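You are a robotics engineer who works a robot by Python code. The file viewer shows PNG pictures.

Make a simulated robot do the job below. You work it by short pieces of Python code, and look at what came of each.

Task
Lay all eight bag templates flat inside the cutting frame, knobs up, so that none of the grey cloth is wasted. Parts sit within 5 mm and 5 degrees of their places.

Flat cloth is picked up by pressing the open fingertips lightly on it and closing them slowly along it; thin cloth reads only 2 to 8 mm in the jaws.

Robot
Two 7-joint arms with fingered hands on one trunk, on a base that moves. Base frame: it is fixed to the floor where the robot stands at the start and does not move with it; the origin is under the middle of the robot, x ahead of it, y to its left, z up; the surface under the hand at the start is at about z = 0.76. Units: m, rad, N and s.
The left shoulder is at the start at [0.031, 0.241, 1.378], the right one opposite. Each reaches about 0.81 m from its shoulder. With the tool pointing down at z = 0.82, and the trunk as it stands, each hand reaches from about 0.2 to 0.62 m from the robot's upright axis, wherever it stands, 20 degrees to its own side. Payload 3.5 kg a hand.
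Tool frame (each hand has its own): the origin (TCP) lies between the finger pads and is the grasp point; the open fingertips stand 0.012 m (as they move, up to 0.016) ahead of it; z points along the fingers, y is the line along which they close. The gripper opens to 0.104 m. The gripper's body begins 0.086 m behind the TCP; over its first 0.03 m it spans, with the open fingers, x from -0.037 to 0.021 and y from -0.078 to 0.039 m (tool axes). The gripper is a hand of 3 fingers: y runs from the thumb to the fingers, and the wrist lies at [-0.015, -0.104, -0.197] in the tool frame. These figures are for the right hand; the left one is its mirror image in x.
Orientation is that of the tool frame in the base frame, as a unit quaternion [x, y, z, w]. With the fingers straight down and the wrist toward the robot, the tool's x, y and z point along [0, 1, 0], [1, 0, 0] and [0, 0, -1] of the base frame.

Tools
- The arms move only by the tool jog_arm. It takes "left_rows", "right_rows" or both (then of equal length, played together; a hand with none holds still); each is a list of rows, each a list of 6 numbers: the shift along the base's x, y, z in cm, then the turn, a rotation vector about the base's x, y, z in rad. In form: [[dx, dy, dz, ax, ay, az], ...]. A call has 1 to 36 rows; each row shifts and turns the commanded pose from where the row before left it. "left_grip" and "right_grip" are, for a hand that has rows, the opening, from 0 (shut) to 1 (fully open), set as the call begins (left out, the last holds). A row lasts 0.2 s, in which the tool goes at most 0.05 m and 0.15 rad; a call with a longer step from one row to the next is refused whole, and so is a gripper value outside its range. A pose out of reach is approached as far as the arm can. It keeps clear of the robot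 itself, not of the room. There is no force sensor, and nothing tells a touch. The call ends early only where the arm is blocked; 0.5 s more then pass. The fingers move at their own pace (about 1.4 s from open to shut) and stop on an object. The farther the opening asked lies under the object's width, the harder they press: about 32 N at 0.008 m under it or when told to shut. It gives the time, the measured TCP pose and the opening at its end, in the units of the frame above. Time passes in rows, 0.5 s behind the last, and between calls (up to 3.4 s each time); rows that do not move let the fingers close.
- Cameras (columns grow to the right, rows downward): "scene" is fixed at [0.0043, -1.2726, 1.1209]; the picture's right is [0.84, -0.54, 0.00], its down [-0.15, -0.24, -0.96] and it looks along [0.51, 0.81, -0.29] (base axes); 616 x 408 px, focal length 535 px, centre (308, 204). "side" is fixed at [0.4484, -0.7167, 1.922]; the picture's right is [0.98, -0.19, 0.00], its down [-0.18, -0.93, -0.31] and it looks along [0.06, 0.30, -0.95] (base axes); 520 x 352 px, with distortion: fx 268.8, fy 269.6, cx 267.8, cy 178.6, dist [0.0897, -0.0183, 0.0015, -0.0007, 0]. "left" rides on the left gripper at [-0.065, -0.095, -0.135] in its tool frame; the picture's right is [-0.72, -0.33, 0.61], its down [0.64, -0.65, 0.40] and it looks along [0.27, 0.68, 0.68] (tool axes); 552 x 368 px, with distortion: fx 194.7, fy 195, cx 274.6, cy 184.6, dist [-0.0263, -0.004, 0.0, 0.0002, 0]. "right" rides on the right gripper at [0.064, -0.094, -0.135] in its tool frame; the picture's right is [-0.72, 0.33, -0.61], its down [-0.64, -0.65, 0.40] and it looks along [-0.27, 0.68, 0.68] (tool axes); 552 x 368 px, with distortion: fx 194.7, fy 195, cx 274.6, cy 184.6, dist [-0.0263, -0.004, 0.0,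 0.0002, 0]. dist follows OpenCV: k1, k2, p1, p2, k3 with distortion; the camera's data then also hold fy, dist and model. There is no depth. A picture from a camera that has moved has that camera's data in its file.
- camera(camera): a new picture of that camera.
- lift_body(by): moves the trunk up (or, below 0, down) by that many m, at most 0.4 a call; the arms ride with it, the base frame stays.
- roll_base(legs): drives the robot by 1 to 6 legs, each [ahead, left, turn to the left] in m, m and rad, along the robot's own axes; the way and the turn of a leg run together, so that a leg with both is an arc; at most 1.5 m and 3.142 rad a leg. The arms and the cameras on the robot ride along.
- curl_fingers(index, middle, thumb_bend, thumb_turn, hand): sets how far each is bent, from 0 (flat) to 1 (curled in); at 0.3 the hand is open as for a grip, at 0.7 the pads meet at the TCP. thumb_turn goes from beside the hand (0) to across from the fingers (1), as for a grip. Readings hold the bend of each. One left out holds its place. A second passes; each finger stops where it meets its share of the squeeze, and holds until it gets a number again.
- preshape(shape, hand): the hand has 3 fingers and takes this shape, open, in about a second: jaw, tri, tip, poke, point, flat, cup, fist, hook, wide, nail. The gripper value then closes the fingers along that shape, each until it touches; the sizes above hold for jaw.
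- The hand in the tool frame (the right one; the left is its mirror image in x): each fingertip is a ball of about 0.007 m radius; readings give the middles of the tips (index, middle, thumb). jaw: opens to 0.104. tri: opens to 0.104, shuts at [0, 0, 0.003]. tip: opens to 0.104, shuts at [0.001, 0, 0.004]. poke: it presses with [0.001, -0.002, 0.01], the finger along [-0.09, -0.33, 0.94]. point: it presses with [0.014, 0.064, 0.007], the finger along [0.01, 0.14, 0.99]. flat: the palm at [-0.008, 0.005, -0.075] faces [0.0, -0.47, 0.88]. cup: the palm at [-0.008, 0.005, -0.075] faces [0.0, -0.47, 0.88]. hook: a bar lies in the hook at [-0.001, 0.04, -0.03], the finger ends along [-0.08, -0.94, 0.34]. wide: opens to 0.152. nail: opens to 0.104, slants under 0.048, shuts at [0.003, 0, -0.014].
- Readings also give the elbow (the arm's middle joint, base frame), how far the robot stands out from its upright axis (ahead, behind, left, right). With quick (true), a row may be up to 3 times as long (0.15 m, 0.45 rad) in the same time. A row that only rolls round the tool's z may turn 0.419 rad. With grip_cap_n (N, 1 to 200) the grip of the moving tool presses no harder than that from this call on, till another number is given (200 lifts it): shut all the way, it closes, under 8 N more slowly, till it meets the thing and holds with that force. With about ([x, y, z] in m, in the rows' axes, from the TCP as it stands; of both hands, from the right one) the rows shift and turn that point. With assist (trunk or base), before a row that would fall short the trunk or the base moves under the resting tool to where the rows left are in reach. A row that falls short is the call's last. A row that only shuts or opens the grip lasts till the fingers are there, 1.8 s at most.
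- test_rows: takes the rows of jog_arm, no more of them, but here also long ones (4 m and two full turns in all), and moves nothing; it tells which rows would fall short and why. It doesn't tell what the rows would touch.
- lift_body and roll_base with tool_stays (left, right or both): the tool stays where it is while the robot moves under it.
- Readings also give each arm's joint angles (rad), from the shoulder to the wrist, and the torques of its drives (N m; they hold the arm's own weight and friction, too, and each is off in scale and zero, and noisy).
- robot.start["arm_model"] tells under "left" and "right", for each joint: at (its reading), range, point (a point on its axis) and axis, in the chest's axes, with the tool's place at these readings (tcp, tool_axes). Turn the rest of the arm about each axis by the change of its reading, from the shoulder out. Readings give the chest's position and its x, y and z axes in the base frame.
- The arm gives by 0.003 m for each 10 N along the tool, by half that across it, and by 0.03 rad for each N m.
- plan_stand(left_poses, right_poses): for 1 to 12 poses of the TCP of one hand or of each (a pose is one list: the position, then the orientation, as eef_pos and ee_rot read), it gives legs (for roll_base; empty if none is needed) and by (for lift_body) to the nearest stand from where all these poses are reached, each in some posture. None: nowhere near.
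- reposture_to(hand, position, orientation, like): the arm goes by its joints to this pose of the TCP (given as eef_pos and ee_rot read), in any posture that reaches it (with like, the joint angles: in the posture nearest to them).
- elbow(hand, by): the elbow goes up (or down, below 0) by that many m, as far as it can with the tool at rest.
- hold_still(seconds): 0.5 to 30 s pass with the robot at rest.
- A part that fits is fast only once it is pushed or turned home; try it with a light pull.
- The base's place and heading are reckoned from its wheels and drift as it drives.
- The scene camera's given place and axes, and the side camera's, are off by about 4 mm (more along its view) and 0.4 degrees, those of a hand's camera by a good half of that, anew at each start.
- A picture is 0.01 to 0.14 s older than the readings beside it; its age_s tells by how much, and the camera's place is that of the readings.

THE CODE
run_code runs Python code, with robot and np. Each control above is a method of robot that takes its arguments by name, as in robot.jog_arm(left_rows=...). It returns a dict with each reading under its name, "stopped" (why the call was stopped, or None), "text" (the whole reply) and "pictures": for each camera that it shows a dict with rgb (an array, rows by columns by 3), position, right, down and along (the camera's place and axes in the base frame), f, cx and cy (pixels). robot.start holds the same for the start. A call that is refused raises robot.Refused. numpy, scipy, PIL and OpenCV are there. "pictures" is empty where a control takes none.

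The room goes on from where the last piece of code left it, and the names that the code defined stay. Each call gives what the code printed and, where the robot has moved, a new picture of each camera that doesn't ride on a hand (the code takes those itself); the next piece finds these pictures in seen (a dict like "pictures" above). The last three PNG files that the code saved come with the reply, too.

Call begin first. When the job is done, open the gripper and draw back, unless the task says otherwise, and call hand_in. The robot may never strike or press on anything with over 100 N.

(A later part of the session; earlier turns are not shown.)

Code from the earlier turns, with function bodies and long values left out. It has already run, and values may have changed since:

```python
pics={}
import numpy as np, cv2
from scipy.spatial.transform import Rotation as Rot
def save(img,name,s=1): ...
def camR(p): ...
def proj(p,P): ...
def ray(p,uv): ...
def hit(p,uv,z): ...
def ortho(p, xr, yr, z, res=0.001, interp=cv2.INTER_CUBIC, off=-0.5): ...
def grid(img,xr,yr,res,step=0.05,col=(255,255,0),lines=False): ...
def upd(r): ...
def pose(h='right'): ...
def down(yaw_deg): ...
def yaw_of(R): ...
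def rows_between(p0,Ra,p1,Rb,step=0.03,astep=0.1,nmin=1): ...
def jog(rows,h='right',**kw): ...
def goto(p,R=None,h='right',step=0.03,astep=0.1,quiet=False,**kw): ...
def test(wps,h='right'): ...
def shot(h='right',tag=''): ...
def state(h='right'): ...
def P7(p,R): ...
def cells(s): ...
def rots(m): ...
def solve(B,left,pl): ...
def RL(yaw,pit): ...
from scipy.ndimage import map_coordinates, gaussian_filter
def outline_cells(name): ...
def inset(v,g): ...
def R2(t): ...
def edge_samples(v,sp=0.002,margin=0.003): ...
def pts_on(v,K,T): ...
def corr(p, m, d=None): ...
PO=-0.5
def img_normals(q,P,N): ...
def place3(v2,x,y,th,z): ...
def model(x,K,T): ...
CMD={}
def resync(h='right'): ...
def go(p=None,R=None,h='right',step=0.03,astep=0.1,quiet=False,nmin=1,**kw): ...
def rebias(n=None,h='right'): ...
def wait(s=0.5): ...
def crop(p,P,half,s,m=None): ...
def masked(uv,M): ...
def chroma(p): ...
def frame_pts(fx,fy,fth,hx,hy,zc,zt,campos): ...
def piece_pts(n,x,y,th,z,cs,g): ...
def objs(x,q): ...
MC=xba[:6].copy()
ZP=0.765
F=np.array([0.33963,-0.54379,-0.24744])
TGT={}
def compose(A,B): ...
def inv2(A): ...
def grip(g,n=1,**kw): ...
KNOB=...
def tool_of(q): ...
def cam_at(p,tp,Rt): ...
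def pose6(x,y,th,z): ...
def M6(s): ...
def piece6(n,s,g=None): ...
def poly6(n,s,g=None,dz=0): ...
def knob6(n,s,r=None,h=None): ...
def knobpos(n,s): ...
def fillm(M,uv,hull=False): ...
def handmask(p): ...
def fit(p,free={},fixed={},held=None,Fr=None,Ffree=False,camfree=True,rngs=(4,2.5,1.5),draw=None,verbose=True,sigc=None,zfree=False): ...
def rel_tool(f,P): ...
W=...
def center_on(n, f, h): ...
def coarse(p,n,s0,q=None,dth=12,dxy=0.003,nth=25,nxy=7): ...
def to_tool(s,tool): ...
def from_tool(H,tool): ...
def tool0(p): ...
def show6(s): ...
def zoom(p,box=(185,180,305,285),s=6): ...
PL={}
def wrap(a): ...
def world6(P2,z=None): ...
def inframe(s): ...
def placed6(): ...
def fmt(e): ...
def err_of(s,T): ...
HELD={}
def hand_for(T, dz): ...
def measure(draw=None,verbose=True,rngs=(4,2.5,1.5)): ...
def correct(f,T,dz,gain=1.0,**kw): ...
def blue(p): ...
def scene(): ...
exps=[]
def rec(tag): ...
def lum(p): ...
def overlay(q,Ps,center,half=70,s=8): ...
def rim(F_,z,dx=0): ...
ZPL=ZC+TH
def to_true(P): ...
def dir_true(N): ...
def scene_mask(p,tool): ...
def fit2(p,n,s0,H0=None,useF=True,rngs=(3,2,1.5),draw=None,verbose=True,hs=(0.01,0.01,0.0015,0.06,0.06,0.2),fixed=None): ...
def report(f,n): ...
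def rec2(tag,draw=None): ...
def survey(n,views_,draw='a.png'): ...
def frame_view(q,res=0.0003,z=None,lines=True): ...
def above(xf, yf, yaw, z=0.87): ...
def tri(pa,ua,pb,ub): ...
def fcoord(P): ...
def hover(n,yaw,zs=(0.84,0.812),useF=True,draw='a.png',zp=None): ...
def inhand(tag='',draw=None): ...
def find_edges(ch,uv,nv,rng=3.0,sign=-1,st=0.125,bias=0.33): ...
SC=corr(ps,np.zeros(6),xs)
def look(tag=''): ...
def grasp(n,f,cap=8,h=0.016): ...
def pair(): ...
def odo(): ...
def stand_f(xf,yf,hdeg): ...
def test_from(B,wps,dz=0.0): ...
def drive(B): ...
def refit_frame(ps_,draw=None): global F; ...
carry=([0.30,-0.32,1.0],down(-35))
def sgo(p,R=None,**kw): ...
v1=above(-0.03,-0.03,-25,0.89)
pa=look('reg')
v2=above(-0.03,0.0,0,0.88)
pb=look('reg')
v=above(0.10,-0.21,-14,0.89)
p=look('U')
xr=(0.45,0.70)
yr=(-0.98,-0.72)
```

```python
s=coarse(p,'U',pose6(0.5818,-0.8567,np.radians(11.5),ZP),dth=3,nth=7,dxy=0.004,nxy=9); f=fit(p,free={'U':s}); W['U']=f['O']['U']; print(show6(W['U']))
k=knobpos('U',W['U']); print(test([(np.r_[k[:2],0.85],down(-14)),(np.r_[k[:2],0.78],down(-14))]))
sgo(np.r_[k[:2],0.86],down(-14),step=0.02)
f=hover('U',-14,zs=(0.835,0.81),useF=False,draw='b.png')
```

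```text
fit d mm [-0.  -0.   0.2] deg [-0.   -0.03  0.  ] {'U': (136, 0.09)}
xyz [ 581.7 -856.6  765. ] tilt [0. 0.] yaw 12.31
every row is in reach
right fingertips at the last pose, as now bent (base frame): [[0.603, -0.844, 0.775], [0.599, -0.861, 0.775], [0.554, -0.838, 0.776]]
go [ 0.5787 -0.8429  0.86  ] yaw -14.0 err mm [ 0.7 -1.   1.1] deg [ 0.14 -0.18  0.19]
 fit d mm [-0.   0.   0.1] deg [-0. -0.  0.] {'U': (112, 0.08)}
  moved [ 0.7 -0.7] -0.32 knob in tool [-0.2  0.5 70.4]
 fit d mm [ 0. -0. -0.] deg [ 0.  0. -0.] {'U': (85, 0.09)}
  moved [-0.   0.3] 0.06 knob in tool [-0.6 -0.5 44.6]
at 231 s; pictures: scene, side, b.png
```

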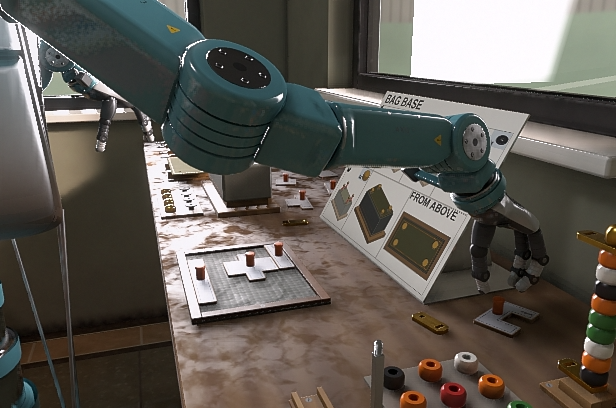

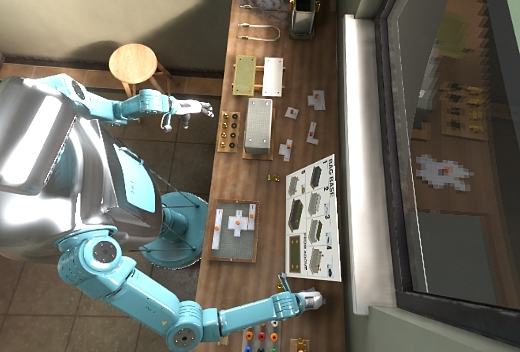

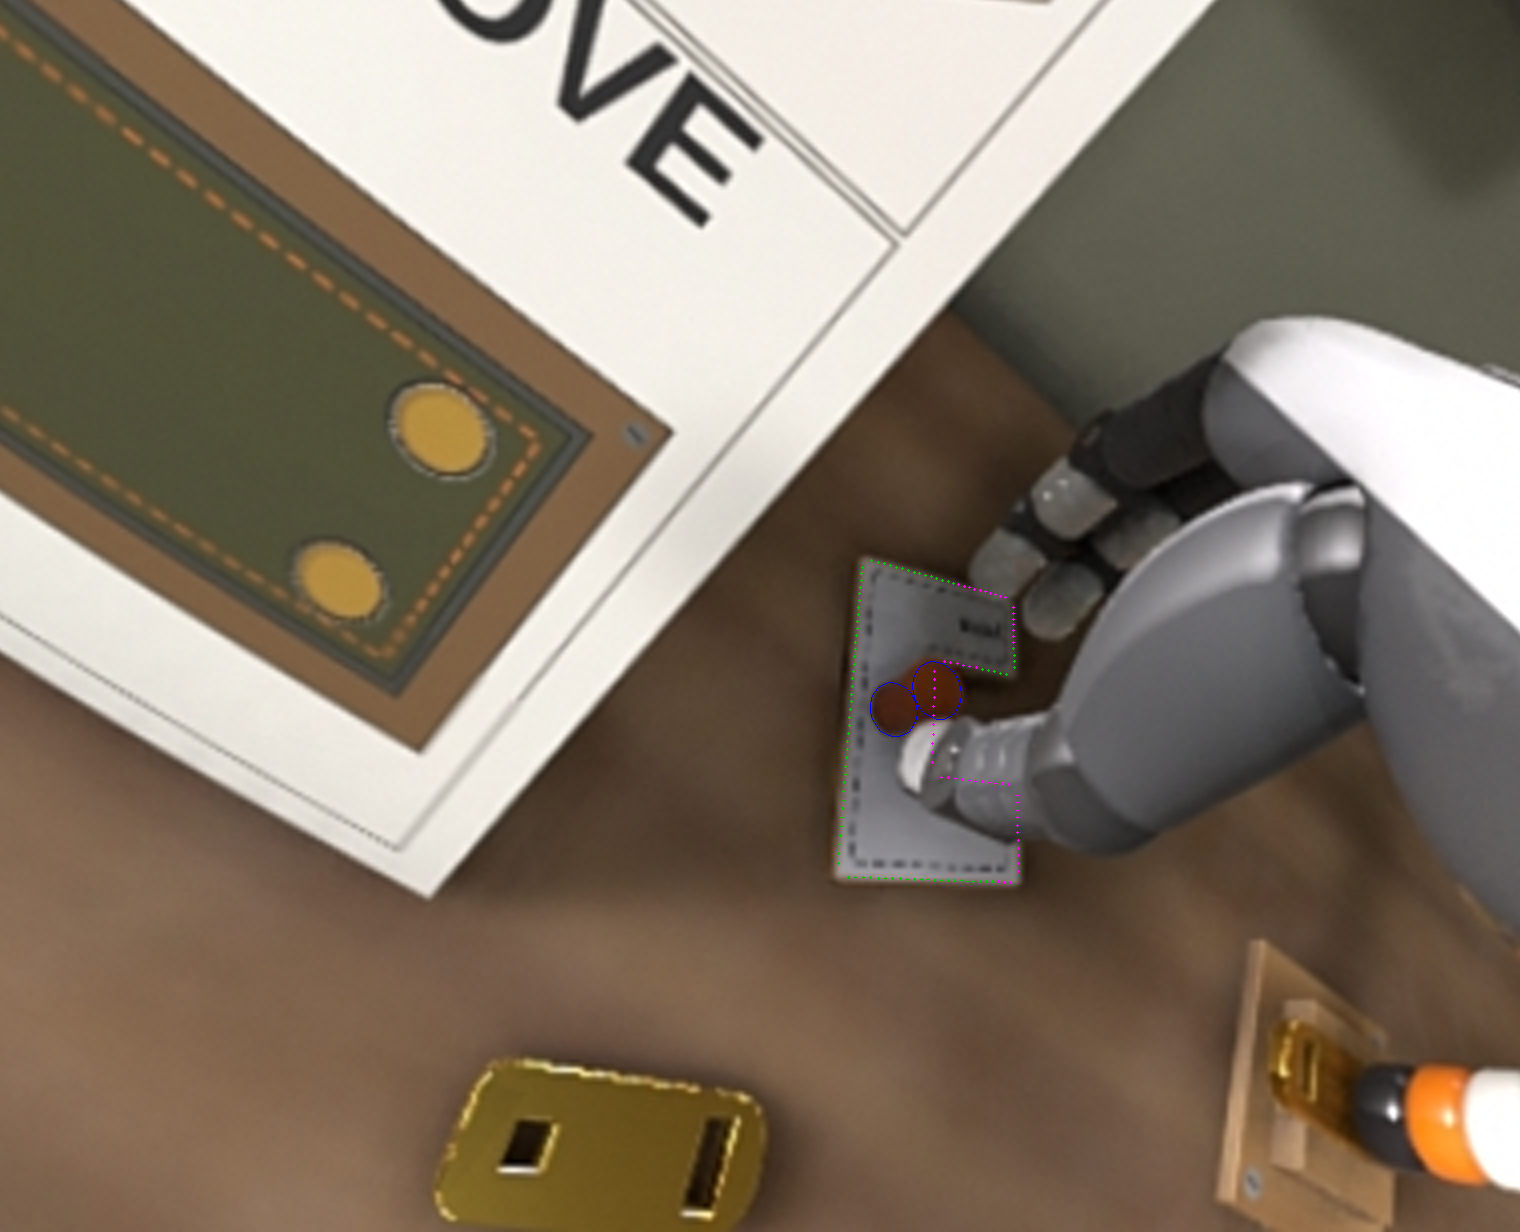

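```python
f=grasp('U',f)
go(CMD['right'][0]+[0,0,0.015],step=0.005,quiet=True); f=inhand('lift'); HELD['H0']=HELD['H']; wait(1); f=inhand('w')
save(pair(),'a.png')
```

```text
fit d mm [-0.   0.   0.1] deg [ 0. -0. -0.] {'U': (46, 0.12)}
  rest [ 0.4  1.  -0.3]
grip 0.0044 [[0.0077, 0.0073, 0.0048], [-0.0119, 0.0082, 0.0036], [0.0001, -0.015, 0.0029]] [0.68, 0.7, 0.65, 1.0]
 fit d mm [-0.   0.   0.2] deg [ 0.   -0.01 -0.  ] {'U': (64, 0.13)}
  closed xyz [ 581.7 -857.5  765. ] tilt [0. 0.] yaw 11.65 turned -0.4 yaw in hand 25.55 [-1.5 -1.2 15.9]
 fit d mm [-0.   0.   0.5] deg [ 0.01 -0.02 -0.  ] {'U': (65, 0.22)}
   lift tilt [-0.33  0.86] yaw in hand 25.26 [-2.2 -1.2 16.5] width 0.0031
 fit d mm [-0.   0.   0.3] deg [ 0.   -0.02 -0.  ] {'U': (65, 0.17)}
   w tilt [-0.54  1.54] yaw in hand 24.56 [-2.4 -1.1 17. ] width 0.0032
at 238 s; pictures: scene, side, a.png
```

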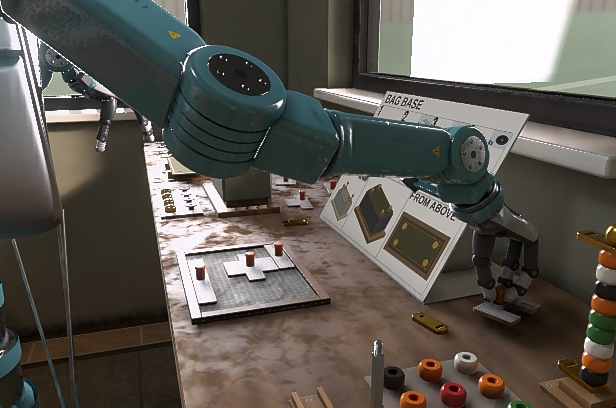

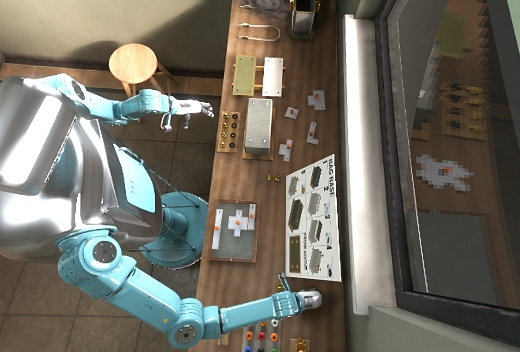

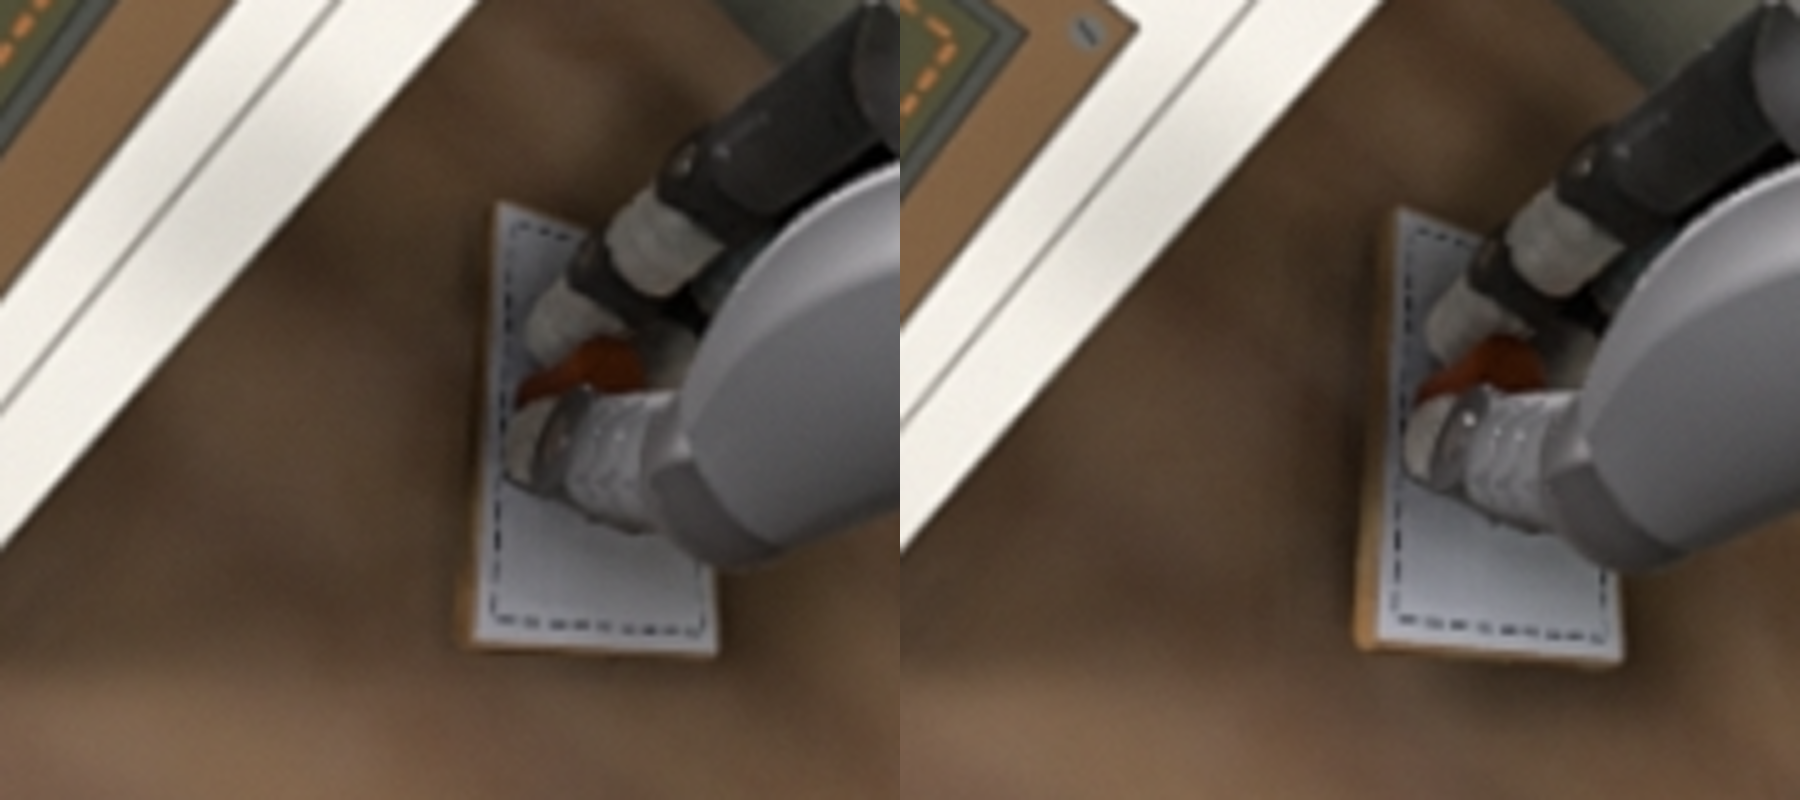

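```python
HELD['H0']=HELD['H']
T=TGT['U']+[0.0003,-0.0004,0]
tp,R=hand_for(T,0.04); print(tp,yaw_of(R))
mid=np.r_[compose(F,np.array([0.12,-0.22,0]))[:2],0.835]
wps=[(np.r_[CMD['right'][0][:2],0.835],down(-14)),(mid,down(-14)),(np.r_[tp[:2],0.835],R),(tp,R),(tp-[0,0,0.042],R)]
t=test(wps); print(t); assert t.startswith('every')
for w in wps[:4]: go(*w,step=0.02,astep=0.08)
f=rec2('U 40')
correct(f,T,0.010,step=0.008); f=rec2('U 10',draw='a.png')
```

```text
[ 0.38195603 -0.45215676  0.82656132] -38.65428442218291
every row is in reach
right fingertips at the last pose, as now bent (base frame): [[0.392, -0.453, 0.78], [0.381, -0.466, 0.781], [0.372, -0.444, 0.782]]
go [ 0.5795 -0.8428  0.835 ] yaw -14.0 err mm [ 1.9 -0.5 -0.5] deg [ 0.3  -0.2   0.19]
go [ 0.4048 -0.7872  0.835 ] yaw -14.0 err mm [ 0.5 -1.9  0.1] deg [ 0.3  -0.2   0.19]
go [ 0.382  -0.4522  0.835 ] yaw -38.7 err mm [ 0.  -0.5  0. ] deg [-0.11 -0.31  0.35]
go [ 0.382  -0.4522  0.8266] yaw -38.7 err mm [ 0.7 -0.8  0. ] deg [-0.   -0.26  0.35]
U 40 cmd z 0.8266 tool z 0.8273  U err (-2.52, 0.19 mm, -10.03 deg) seat 40.8 tilt(frame axes) [2.2 1.6] yaw in hand 14.12 knob in tool [-2.5 -0.8 16.4]
U 10 cmd z 0.7957 tool z 0.7972  U err (1.54, -0.12 mm, 1.36 deg) seat 11.5 tilt(frame axes) [1.49 1.91] yaw in hand 15.77 knob in tool [-3.  -0.8 15.6]
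at 250 s; pictures: scene, side, a.png
```

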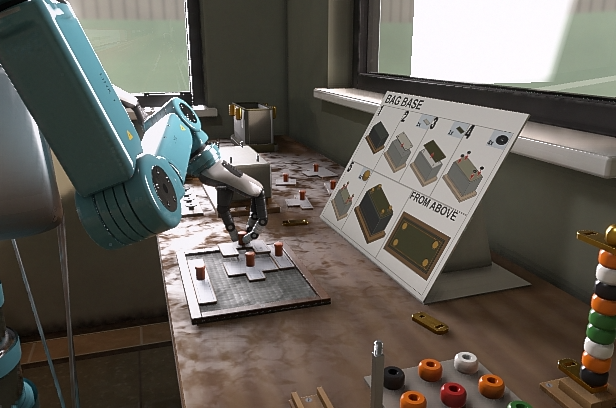

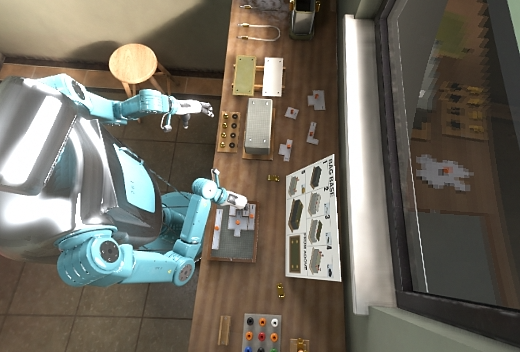

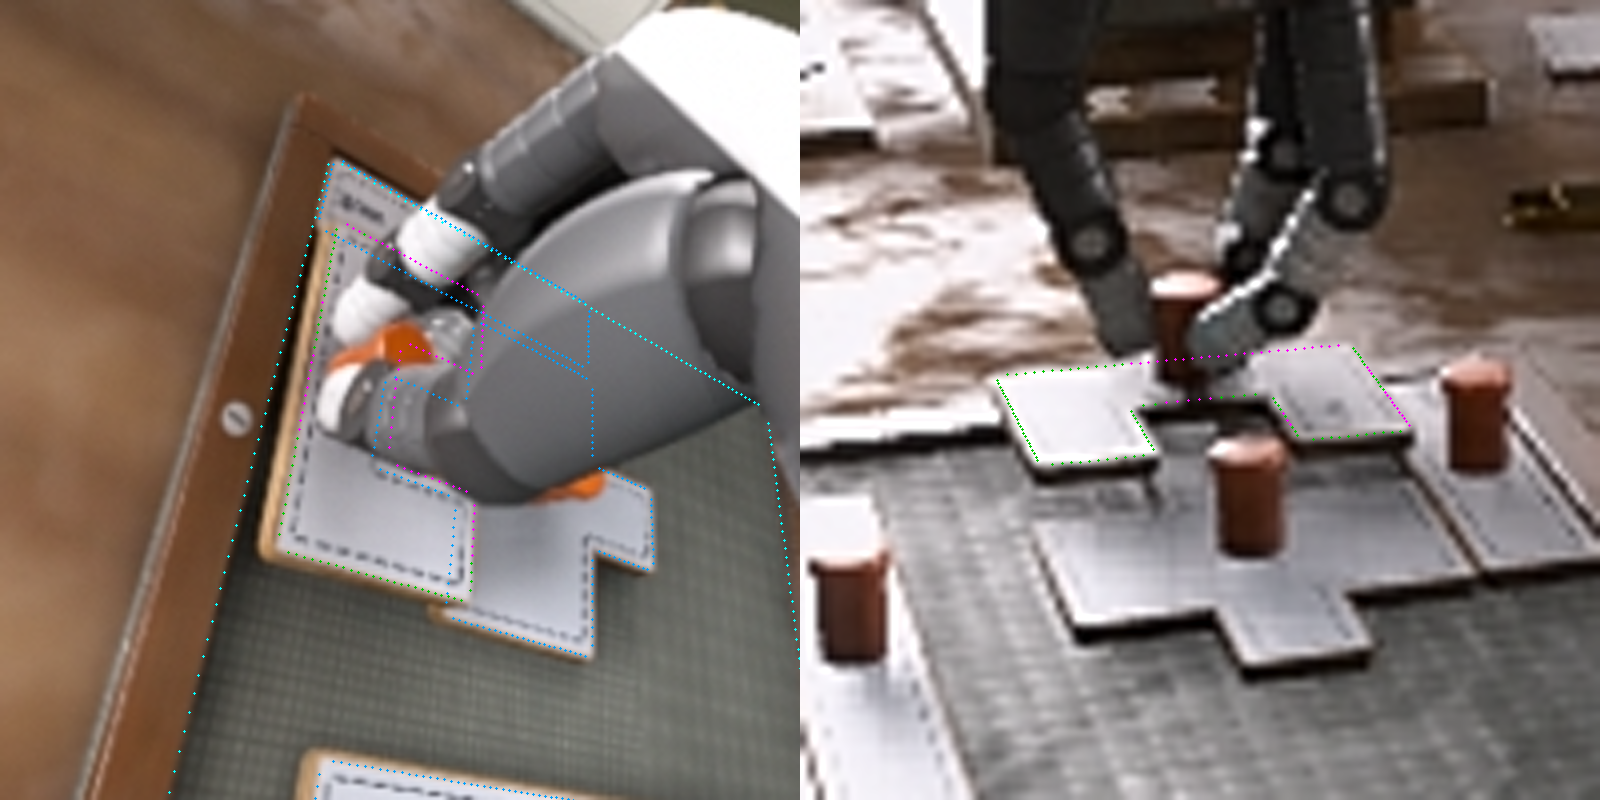

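```python
def rec2(tag,draw=None,dth=4):
    n=HELD['n']; p=look(tag); p['sc']=scene(); exps.append(p)
    s=coarse(p,n,from_tool(HELD['H0'],tool0(p)),dth=dth,nth=int(2*dth+1),dxy=0.0015,nxy=3)
    f=fit2(p,n,s,verbose=False,draw=draw); print(tag,'cmd z %.4f tool z %.4f'%(CMD['right'][0][2],f['tool'][0][2]),end=''); report(f,n); HELD['f']=f
    HELD['H0']=to_tool(f['O'][n],f['tool']); return f
def correct(f,T,dz,gain=1.0,level=0.0,**kw):
    n=HELD['n']; s=f['O'][n]; w=world6(T,ZPL+dz); tp,Rt=f['tool']
    dth=wrap(w[5]-s[5])*gain; Q=Rot.from_euler('z',dth)*Rot.from_rotvec([-level*s[3],-level*s[4],0])
    tgt=np.r_[s[:2]+gain*(w[:2]-s[:2]),w[2]]; d=tgt+Q.apply(tp-s[:3])-tp
    return go(CMD['right'][0]+d,Q*CMD['right'][1],quiet=True,**kw)
HELD['H0']=to_tool(f['O']['U'],f['tool'])
correct(f,T,0.008,level=0.7,step=0.004); f=rec2('U 8')
correct(f,T,0.0065,gain=0.8,step=0.004); f=rec2('U 6.5',draw='a.png')
```

```text
U 8 cmd z 0.7919 tool z 0.7927  U err (0.74, -0.48 mm, 0.16 deg) seat 7.5 tilt(frame axes) [0.29 0.54] yaw in hand 15.83 knob in tool [-2.9 -0.8 15.5]
U 6.5 cmd z 0.7910 tool z 0.7917  U err (0.68, -0.50 mm, 0.12 deg) seat 6.3 tilt(frame axes) [0.11 0.68] yaw in hand 15.81 knob in tool [-3.  -0.8 15.7]
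at 252 s; pictures: scene, side, a.png
```

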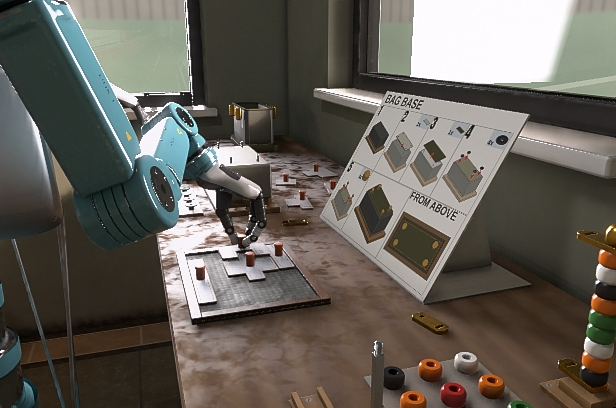

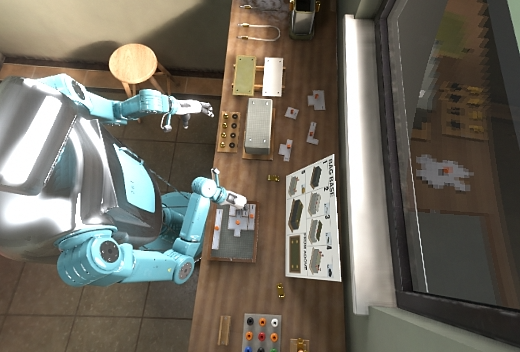

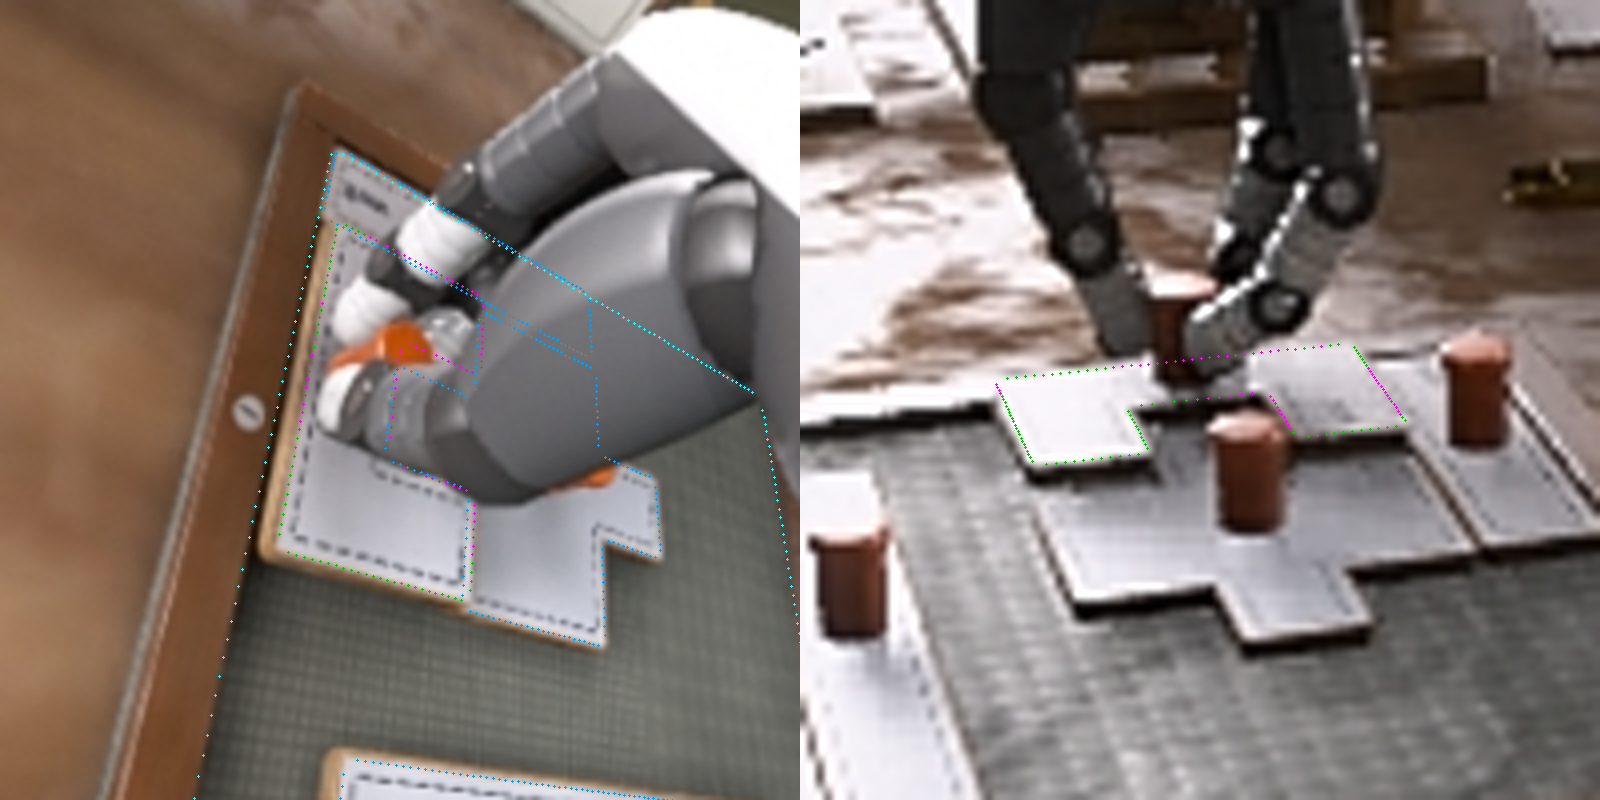

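```python
correct(f,T,0.0025,gain=0.8,step=0.002); f=rec2('U 2.5')
assert f['O']['U'][2]-ZPL<0.0036 and np.abs(f['O']['U'][3:5]).max()<0.035
correct(f,T,-0.0004,gain=0.6,step=0.002); f=rec2('U 0',draw='a.png')
```

```text
U 2.5 cmd z 0.7872 tool z 0.7880  U err (-0.38, 0.08 mm, 0.36 deg) seat 2.5 tilt(frame axes) [0.32 1.31] yaw in hand 16.01 knob in tool [-2.7 -1.  15.7]
U 0 cmd z 0.7843 tool z 0.7850  U err (0.94, -0.50 mm, 1.18 deg) seat -0.2 tilt(frame axes) [-0.14  0.39] yaw in hand 17.37 knob in tool [-1.9 -1.1 15.5]
at 255 s; pictures: scene, side, a.png
```

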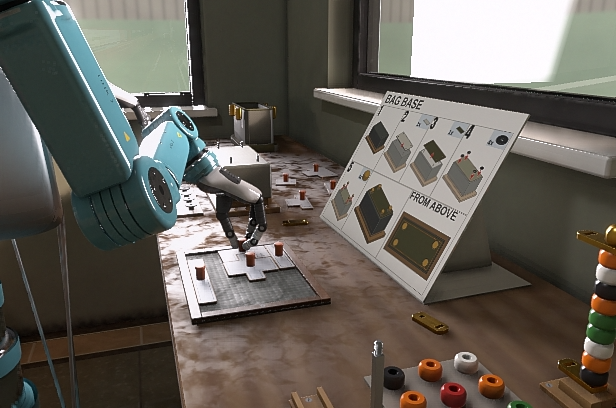

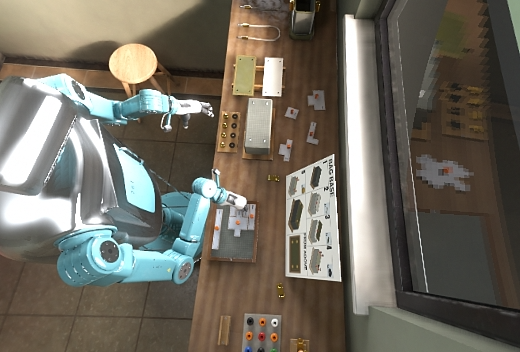

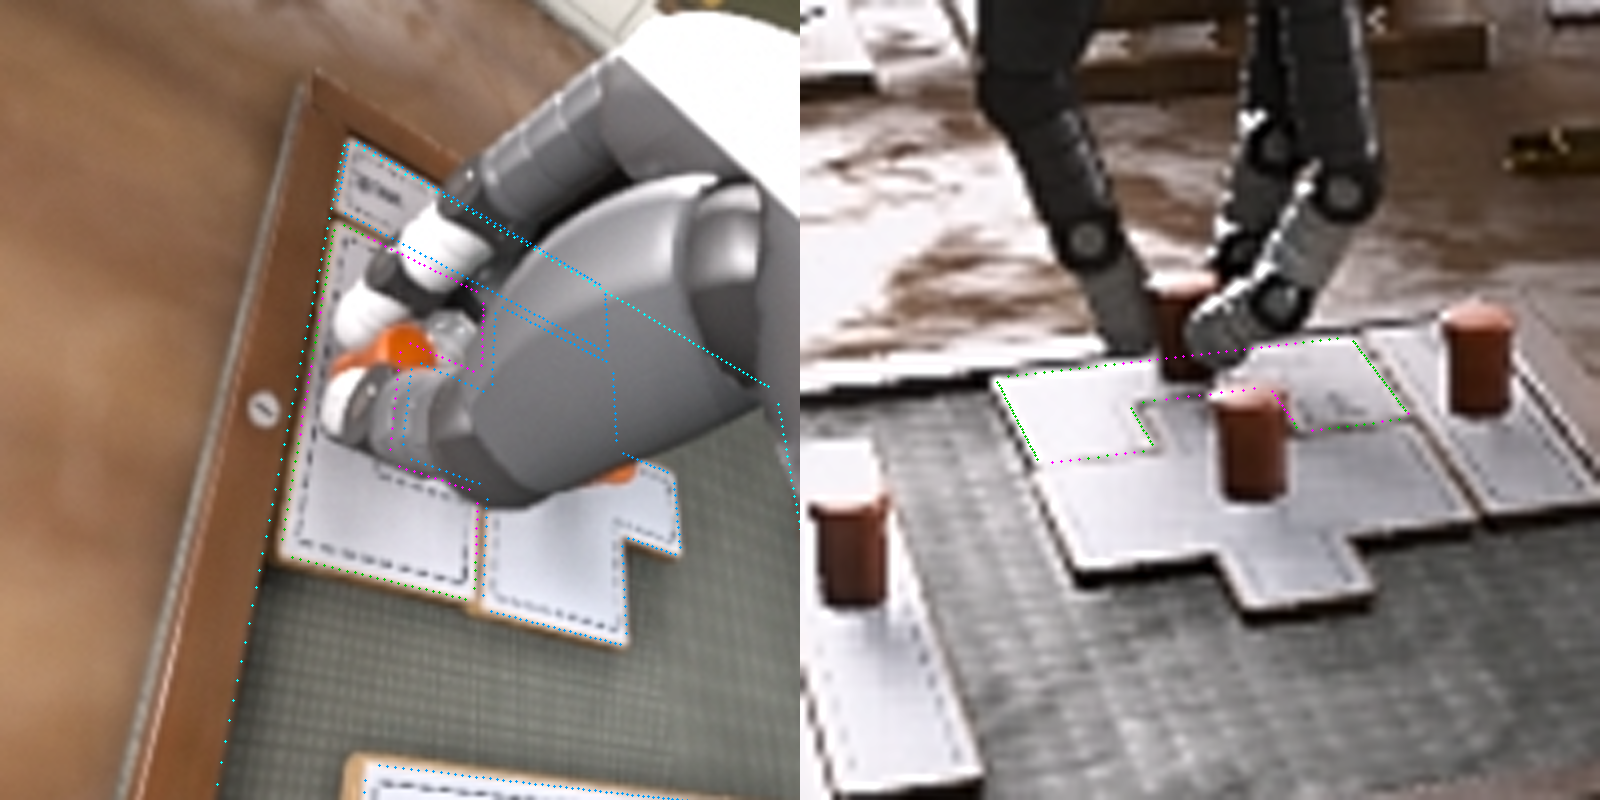

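```python
correct(f,T,-0.0004,gain=0.6); f=rec2('U 0')
PL['U']=inframe(f['O']['U'])
grip(0.32)
go(CMD['right'][0]+[0,0,0.04],step=0.01,quiet=True)
def survey_all(views_,draw='a.png'):
    acc={n:[] for n in PL}; ims=[]
    for pos,y in views_:
        if pos is not None: sgo(pos,down(y),quiet=True,step=0.025)
        p=look('survey')
        f=fit(p,fixed=placed6(),Fr=F,rngs=(3,2),verbose=False,sigc=np.r_[0.0015,0.0015,0.0007,0.002,0.002,0.004])
        p2=dict(p); q=f['q']; 
        # refit each piece with the camera held where the joint fit put it
        p2['position']=q['position']-camR(q).T@(Rot.from_rotvec(MC[3:]).as_matrix().T@MC[:3]); Rn=camR(q).T@Rot.from_rotvec(MC[3:]).as_matrix().T; p2['right'],p2['down'],p2['along']=Rn.T
        g=fit(p2,free=placed6(),Fr=F,camfree=False,rngs=(2,1.5))
        for n in PL:
            if g['n'][n]>45: e=err_of(g['O'][n],TGT[n]); acc[n].append(e)
        print('   ',{n:fmt(err_of(g['O'][n],TGT[n])) for n in PL})
        ims.append(frame_view(q))
    for n in PL:
        if acc[n]: PL[n]=TGT[n]+np.mean(acc[n],0)
    print({n:fmt(PL[n]-TGT[n]) for n in PL}); save(np.hstack(ims),draw)
sgo([0.40,-0.52,0.87],down(-15),quiet=True)
survey_all([above(-0.03,0.03,-10,0.89),above(-0.03,0.0,10,0.89)],draw='a.png')
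```

```text
U 0 cmd z 0.7841 tool z 0.7851  U err (-0.03, 0.51 mm, 0.10 deg) seat 0.2 tilt(frame axes) [-1.09  0.17] yaw in hand 16.78 knob in tool [-2.  -1.  15.5]
grip 0.0321 [[0.0061, 0.0234, 0.0042], [-0.0115, 0.0234, 0.0037], [0.0004, -0.0251, 0.0033]] [0.57, 0.57, 0.58, 1.0]
 fit d mm [0. 0. 0.] deg [0. 0. 0.] {'I4': (117, 0.07), 'I6': (82, 0.13), 'cross': (160, 0.16), 'U': (134, 0.16), 'F': (63, 0.12)}
    {'I4': '(0.44, 0.82 mm, 0.13 deg)', 'I6': '(-0.70, -0.18 mm, -0.37 deg)', 'cross': '(0.43, -0.53 mm, -0.02 deg)', 'U': '(-0.16, 0.20 mm, 0.28 deg)'}
 fit d mm [0. 0. 0.] deg [0. 0. 0.] {'I4': (117, 0.08), 'I6': (89, 0.08), 'cross': (160, 0.16), 'U': (133, 0.15), 'F': (67, 0.11)}
    {'I4': '(0.44, 0.76 mm, 0.13 deg)', 'I6': '(-0.62, -0.07 mm, -0.28 deg)', 'cross': '(0.41, -0.51 mm, 0.00 deg)', 'U': '(-0.19, 0.16 mm, 0.31 deg)'}
{'I4': '(0.44, 0.79 mm, 0.13 deg)', 'I6': '(-0.66, -0.12 mm, -0.33 deg)', 'cross': '(0.42, -0.52 mm, -0.01 deg)', 'U': '(-0.18, 0.18 mm, 0.30 deg)'}
at 263 s; pictures: scene, side, a.png
```

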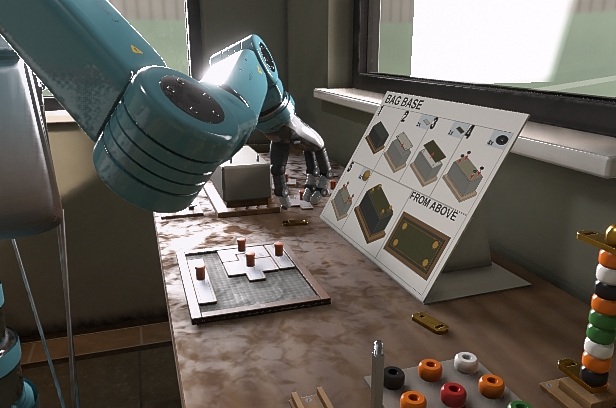

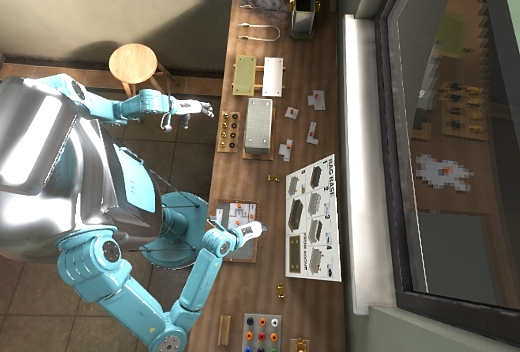

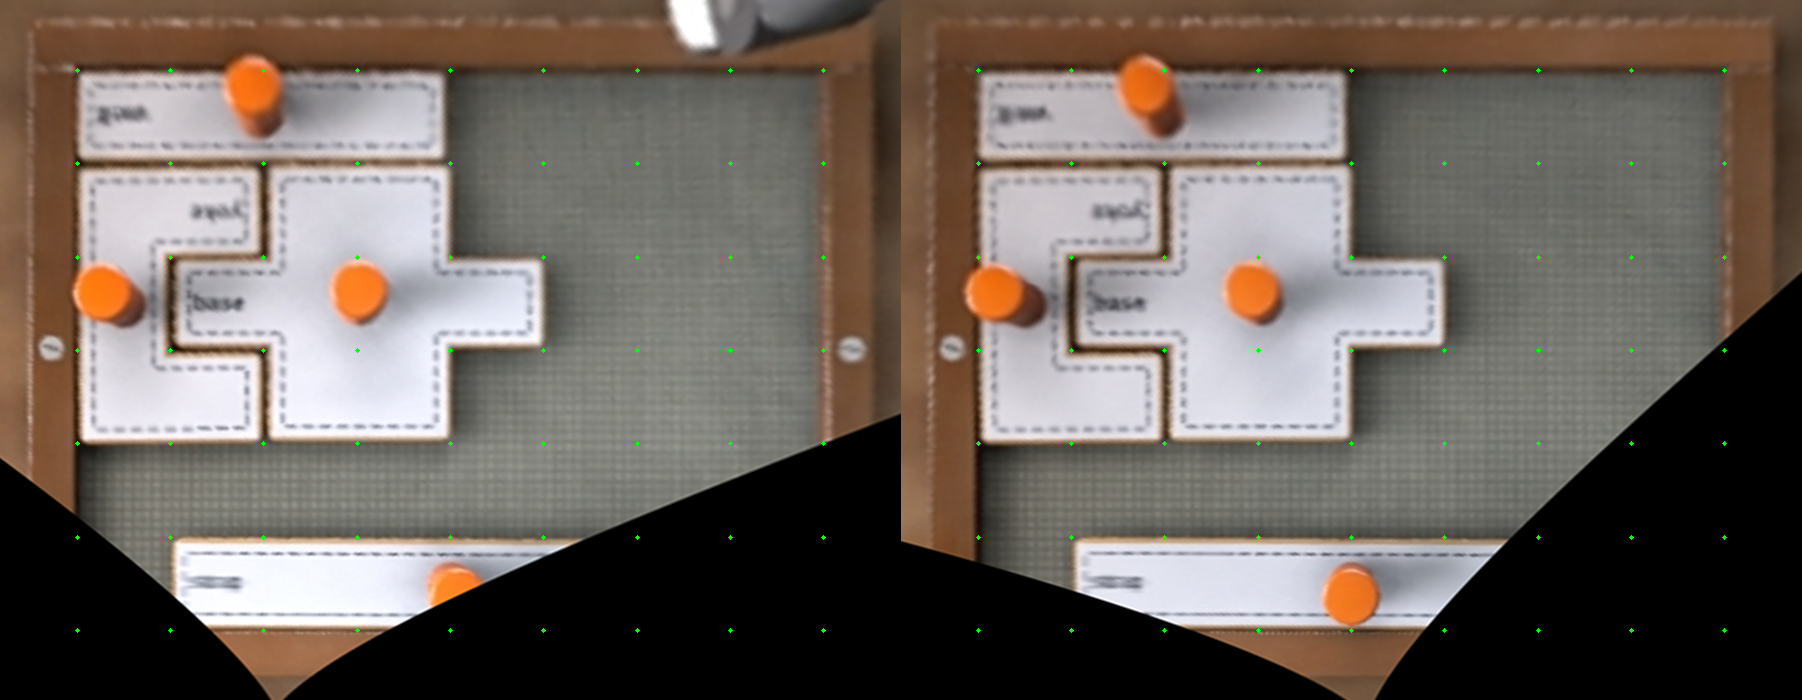

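```python
sd_=dict(robot.camera(camera='side')['pictures']['side']); pl_=shot('left','room')
for z in (0.45,0.6,0.7): print('stool seat at z',z,[np.round(fcoord(hit(sd_,u,z)[0]),3) for u in ((133,63),(133,85),(158,62))])
for u in ((172,92),(30,62),(215,80),(215,60)): print('floor',u,np.round(fcoord(hit(sd_,u,0.0)[0]),3))
for nm,ua,ub in [('stud a',(230.5,157),(250.5,139)),('stud b',(258,154),(264,140)),('stud c',(218,142),(253.5,103)),('stud d',(241.5,141),(267,103))]:
    print(nm,np.round(fcoord(tri(SC,ua,pics['side'],ub)),3))
for u in ((245,146),(270,147),(249,98),(272,99)): print('box top',np.round(fcoord(hit(pics['side'],u,0.868)[0]),3))
for nm,ua,ub in [('sill corner',(314,89),(344,14.5))]: print(nm,np.round(fcoord(tri(SC,ua,pics['side'],ub)),3))
save(sd_['rgb'][0:200,0:300],'a.png',5); save(pl_['rgb'],'b.png',2)
```

```text
stool seat at z 0.45 [array([-0.787,  1.064,  0.45 ]), array([-0.757,  0.902,  0.45 ]), array([-0.633,  1.085,  0.45 ])]
stool seat at z 0.6 [array([-0.692,  0.941,  0.6  ]), array([-0.665,  0.795,  0.6  ]), array([-0.553,  0.96 ,  0.6  ])]
stool seat at z 0.7 [array([-0.628,  0.859,  0.7  ]), array([-0.603,  0.725,  0.7  ]), array([-0.5  ,  0.877,  0.7  ])]
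floor (172, 92) [-0.713  1.179  0.   ]
floor (30, 62) [-1.872  1.366  0.   ]
floor (215, 80) [-0.376  1.319  0.   ]
floor (215, 60) [-0.397  1.517  0.   ]
stud a [0.046 0.364 0.886]
stud b [0.105 0.361 0.89 ]
stud c [0.047 0.536 0.891]
stud d [0.106 0.54  0.89 ]
box top [0.024 0.339 0.868]
box top [0.131 0.34  0.868]
box top [0.023 0.575 0.868]
box top [0.127 0.576 0.868]
sill corner [0.427 0.933 0.983]
at 263 s; pictures: a.png, b.png
```

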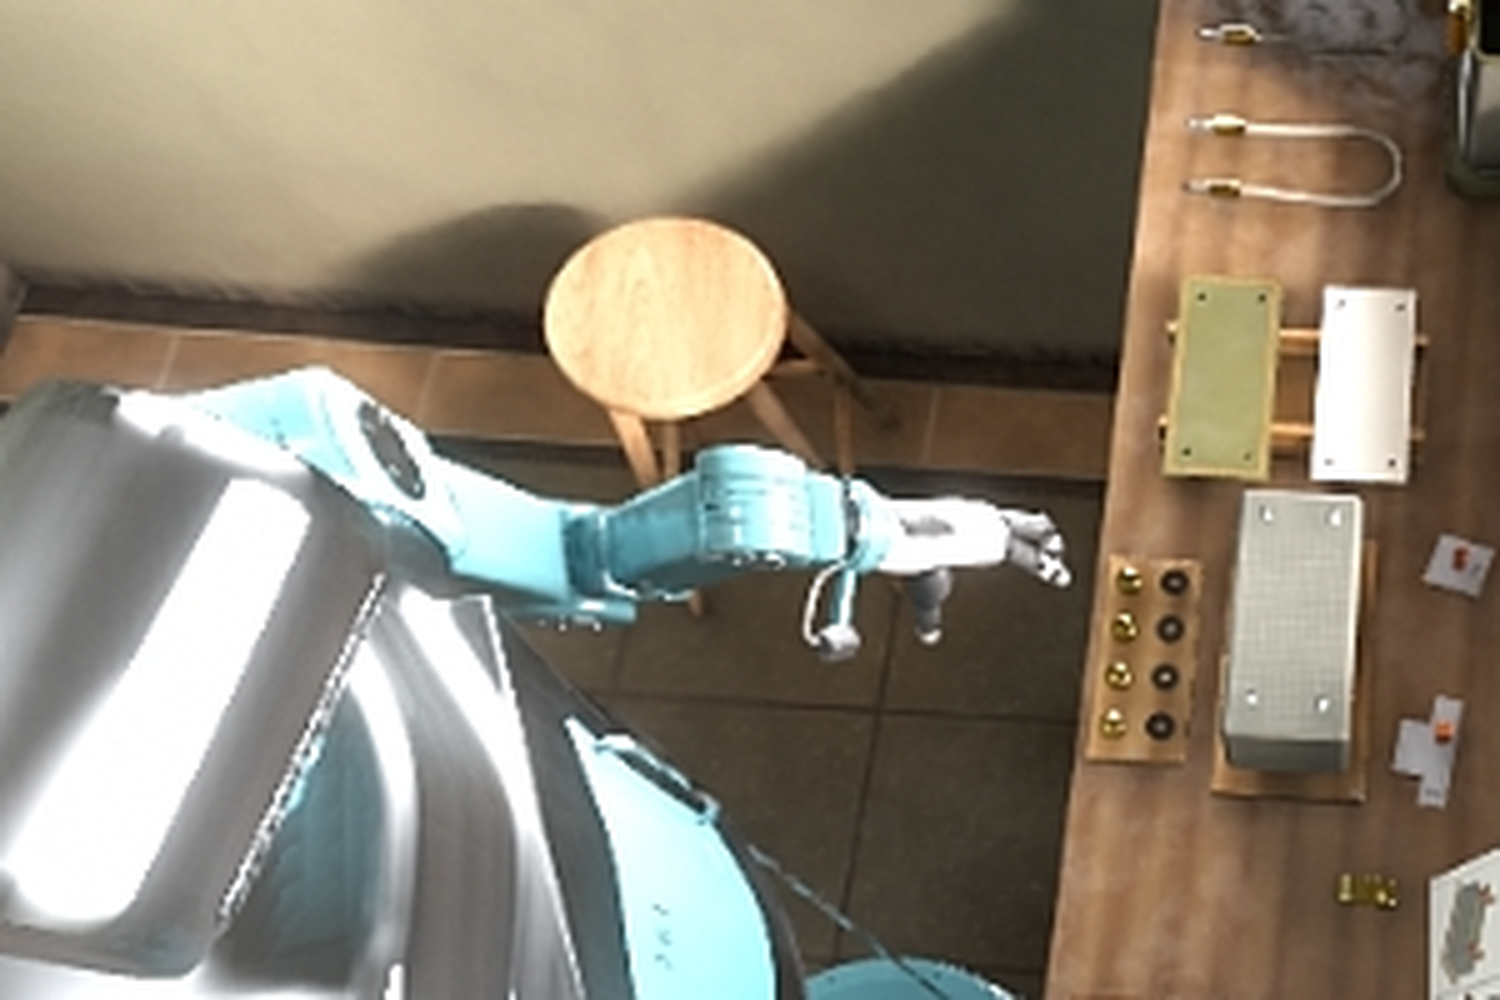

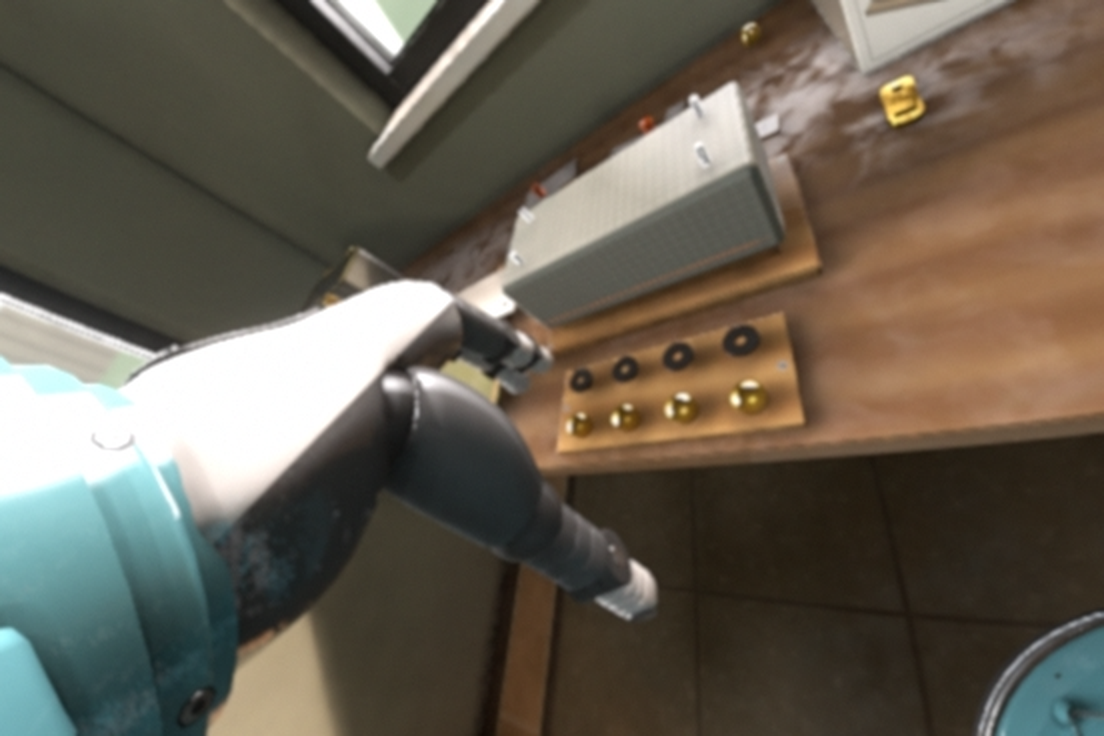

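```python
def wp(xf,yf,z,yrel): return (np.r_[compose(F,np.array([xf,yf,0]))[:2],z],down(yrel+np.degrees(F[2])))
def kf(n): return compose(TGT[n],np.r_[KNOB[n],0])[:2]
seqs={
 'Tb':[wp(0.15,0.45,0.94,10),wp(0.347,0.669,0.92,15),wp(0.347,0.669,0.78,15)],
 'Tbpl':[wp(0.08,0.2,0.92,10),wp(*kf('Tb'),0.84,11),wp(*kf('Tb'),0.784,11)],
 'L':[wp(0.15,0.45,0.94,10),wp(0.322,0.462,0.92,45),wp(0.322,0.462,0.78,45)],
 'Lst':[wp(0.08,0.22,0.92,0),wp(0.03,0.21,0.78,-35),wp(0.03,0.21,0.84,-35),wp(0.03,0.21,0.84,40),wp(0.03,0.21,0.78,40),wp(*kf('L'),0.84,-39),wp(*kf('L'),0.784,-39)],
 'Ts':[wp(0.15,0.45,0.94,10),wp(0.218,0.394,0.92,85),wp(0.218,0.394,0.78,85)],
 'Tspl':[wp(0.08,0.2,0.92,10),wp(*kf('Ts'),0.84,3),wp(*kf('Ts'),0.784,3)],
 'O':[wp(0.15,0.45,0.94,10),wp(0.226,0.577,0.92,-20),wp(0.226,0.577,0.78,-20)],
 'Opl':[wp(0.08,0.2,0.92,10),wp(*kf('O'),0.84,3),wp(*kf('O'),0.784,3)]}
for st in [(-0.41,0.55,30),(-0.40,0.58,40),(-0.40,0.50,40),(-0.40,0.65,30)]:
  for dz in (0,-0.06):
    print(st,dz,{k:(lambda t:'ok' if t.startswith('every') else t[28:75])(test_from(stand_f(*st),v,dz)) for k,v in seqs.items()})
```

```text
(-0.41, 0.55, 30) 0 {'Tb': ' row 3 (row 3: the arm is stretched; short by 0', 'Tbpl': 'ok', 'L': 'ok', 'Lst': 'ok', 'Ts': 'ok', 'Tspl': 'ok', 'O': 'ok', 'Opl': 'ok'}
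(-0.41, 0.55, 30) -0.06 {'Tb': ' row 3 (row 3: the arm is stretched; short by 0', 'Tbpl': 'ok', 'L': 'ok', 'Lst': 'ok', 'Ts': 'ok', 'Tspl': 'ok', 'O': 'ok', 'Opl': 'ok'}
(-0.4, 0.58, 40) 0 {'Tb': 'ok', 'Tbpl': 'ok', 'L': 'ok', 'Lst': 'ok', 'Ts': 'ok', 'Tspl': ' row 3 (row 3: the arm is stretched; short by 0', 'O': 'ok', 'Opl': 'ok'}
(-0.4, 0.58, 40) -0.06 {'Tb': 'ok', 'Tbpl': 'ok', 'L': 'ok', 'Lst': ' row 1 (row 1: joint 4 at its end (1 is at the ', 'Ts': 'ok', 'Tspl': 'ok', 'O': 'ok', 'Opl': 'ok'}
(-0.4, 0.5, 40) 0 {'Tb': 'ok', 'Tbpl': 'ok', 'L': 'ok', 'Lst': ' row 1 (row 1: joint 4 at its end (1 is at the ', 'Ts': 'ok', 'Tspl': 'ok', 'O': 'ok', 'Opl': 'ok'}
(-0.4, 0.5, 40) -0.06 {'Tb': 'ok', 'Tbpl': ' row 1 (row 1: joint 4 at its end (1 is at the ', 'L': 'ok', 'Lst': ' row 1, 2, 3, 4, 5 (row 1: joint 4 at its end (', 'Ts': 'ok', 'Tspl': ' row 1 (row 1: joint 4 at its end (1 is at the ', 'O': 'ok', 'Opl': ' row 1 (row 1: joint 4 at its end (1 is at the '}
(-0.4, 0.65, 30) 0 {'Tb': 'ok', 'Tbpl': ' row 2, 3 (row 2: the arm is stretched; short b', 'L': 'ok', 'Lst': 'ok', 'Ts': 'ok', 'Tspl': ' row 2, 3 (row 2: the arm is stretched; short b', 'O': 'ok', 'Opl': 'ok'}
(-0.4, 0.65, 30) -0.06 {'Tb': 'ok', 'Tbpl': ' row 3 (row 3: the arm is stretched; short by 0', 'L': 'ok', 'Lst': 'ok', 'Ts': 'ok', 'Tspl': ' row 2, 3 (row 2: the arm is stretched; short b', 'O': 'ok', 'Opl': 'ok'}
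at 263 s; pictures: scene, side
```

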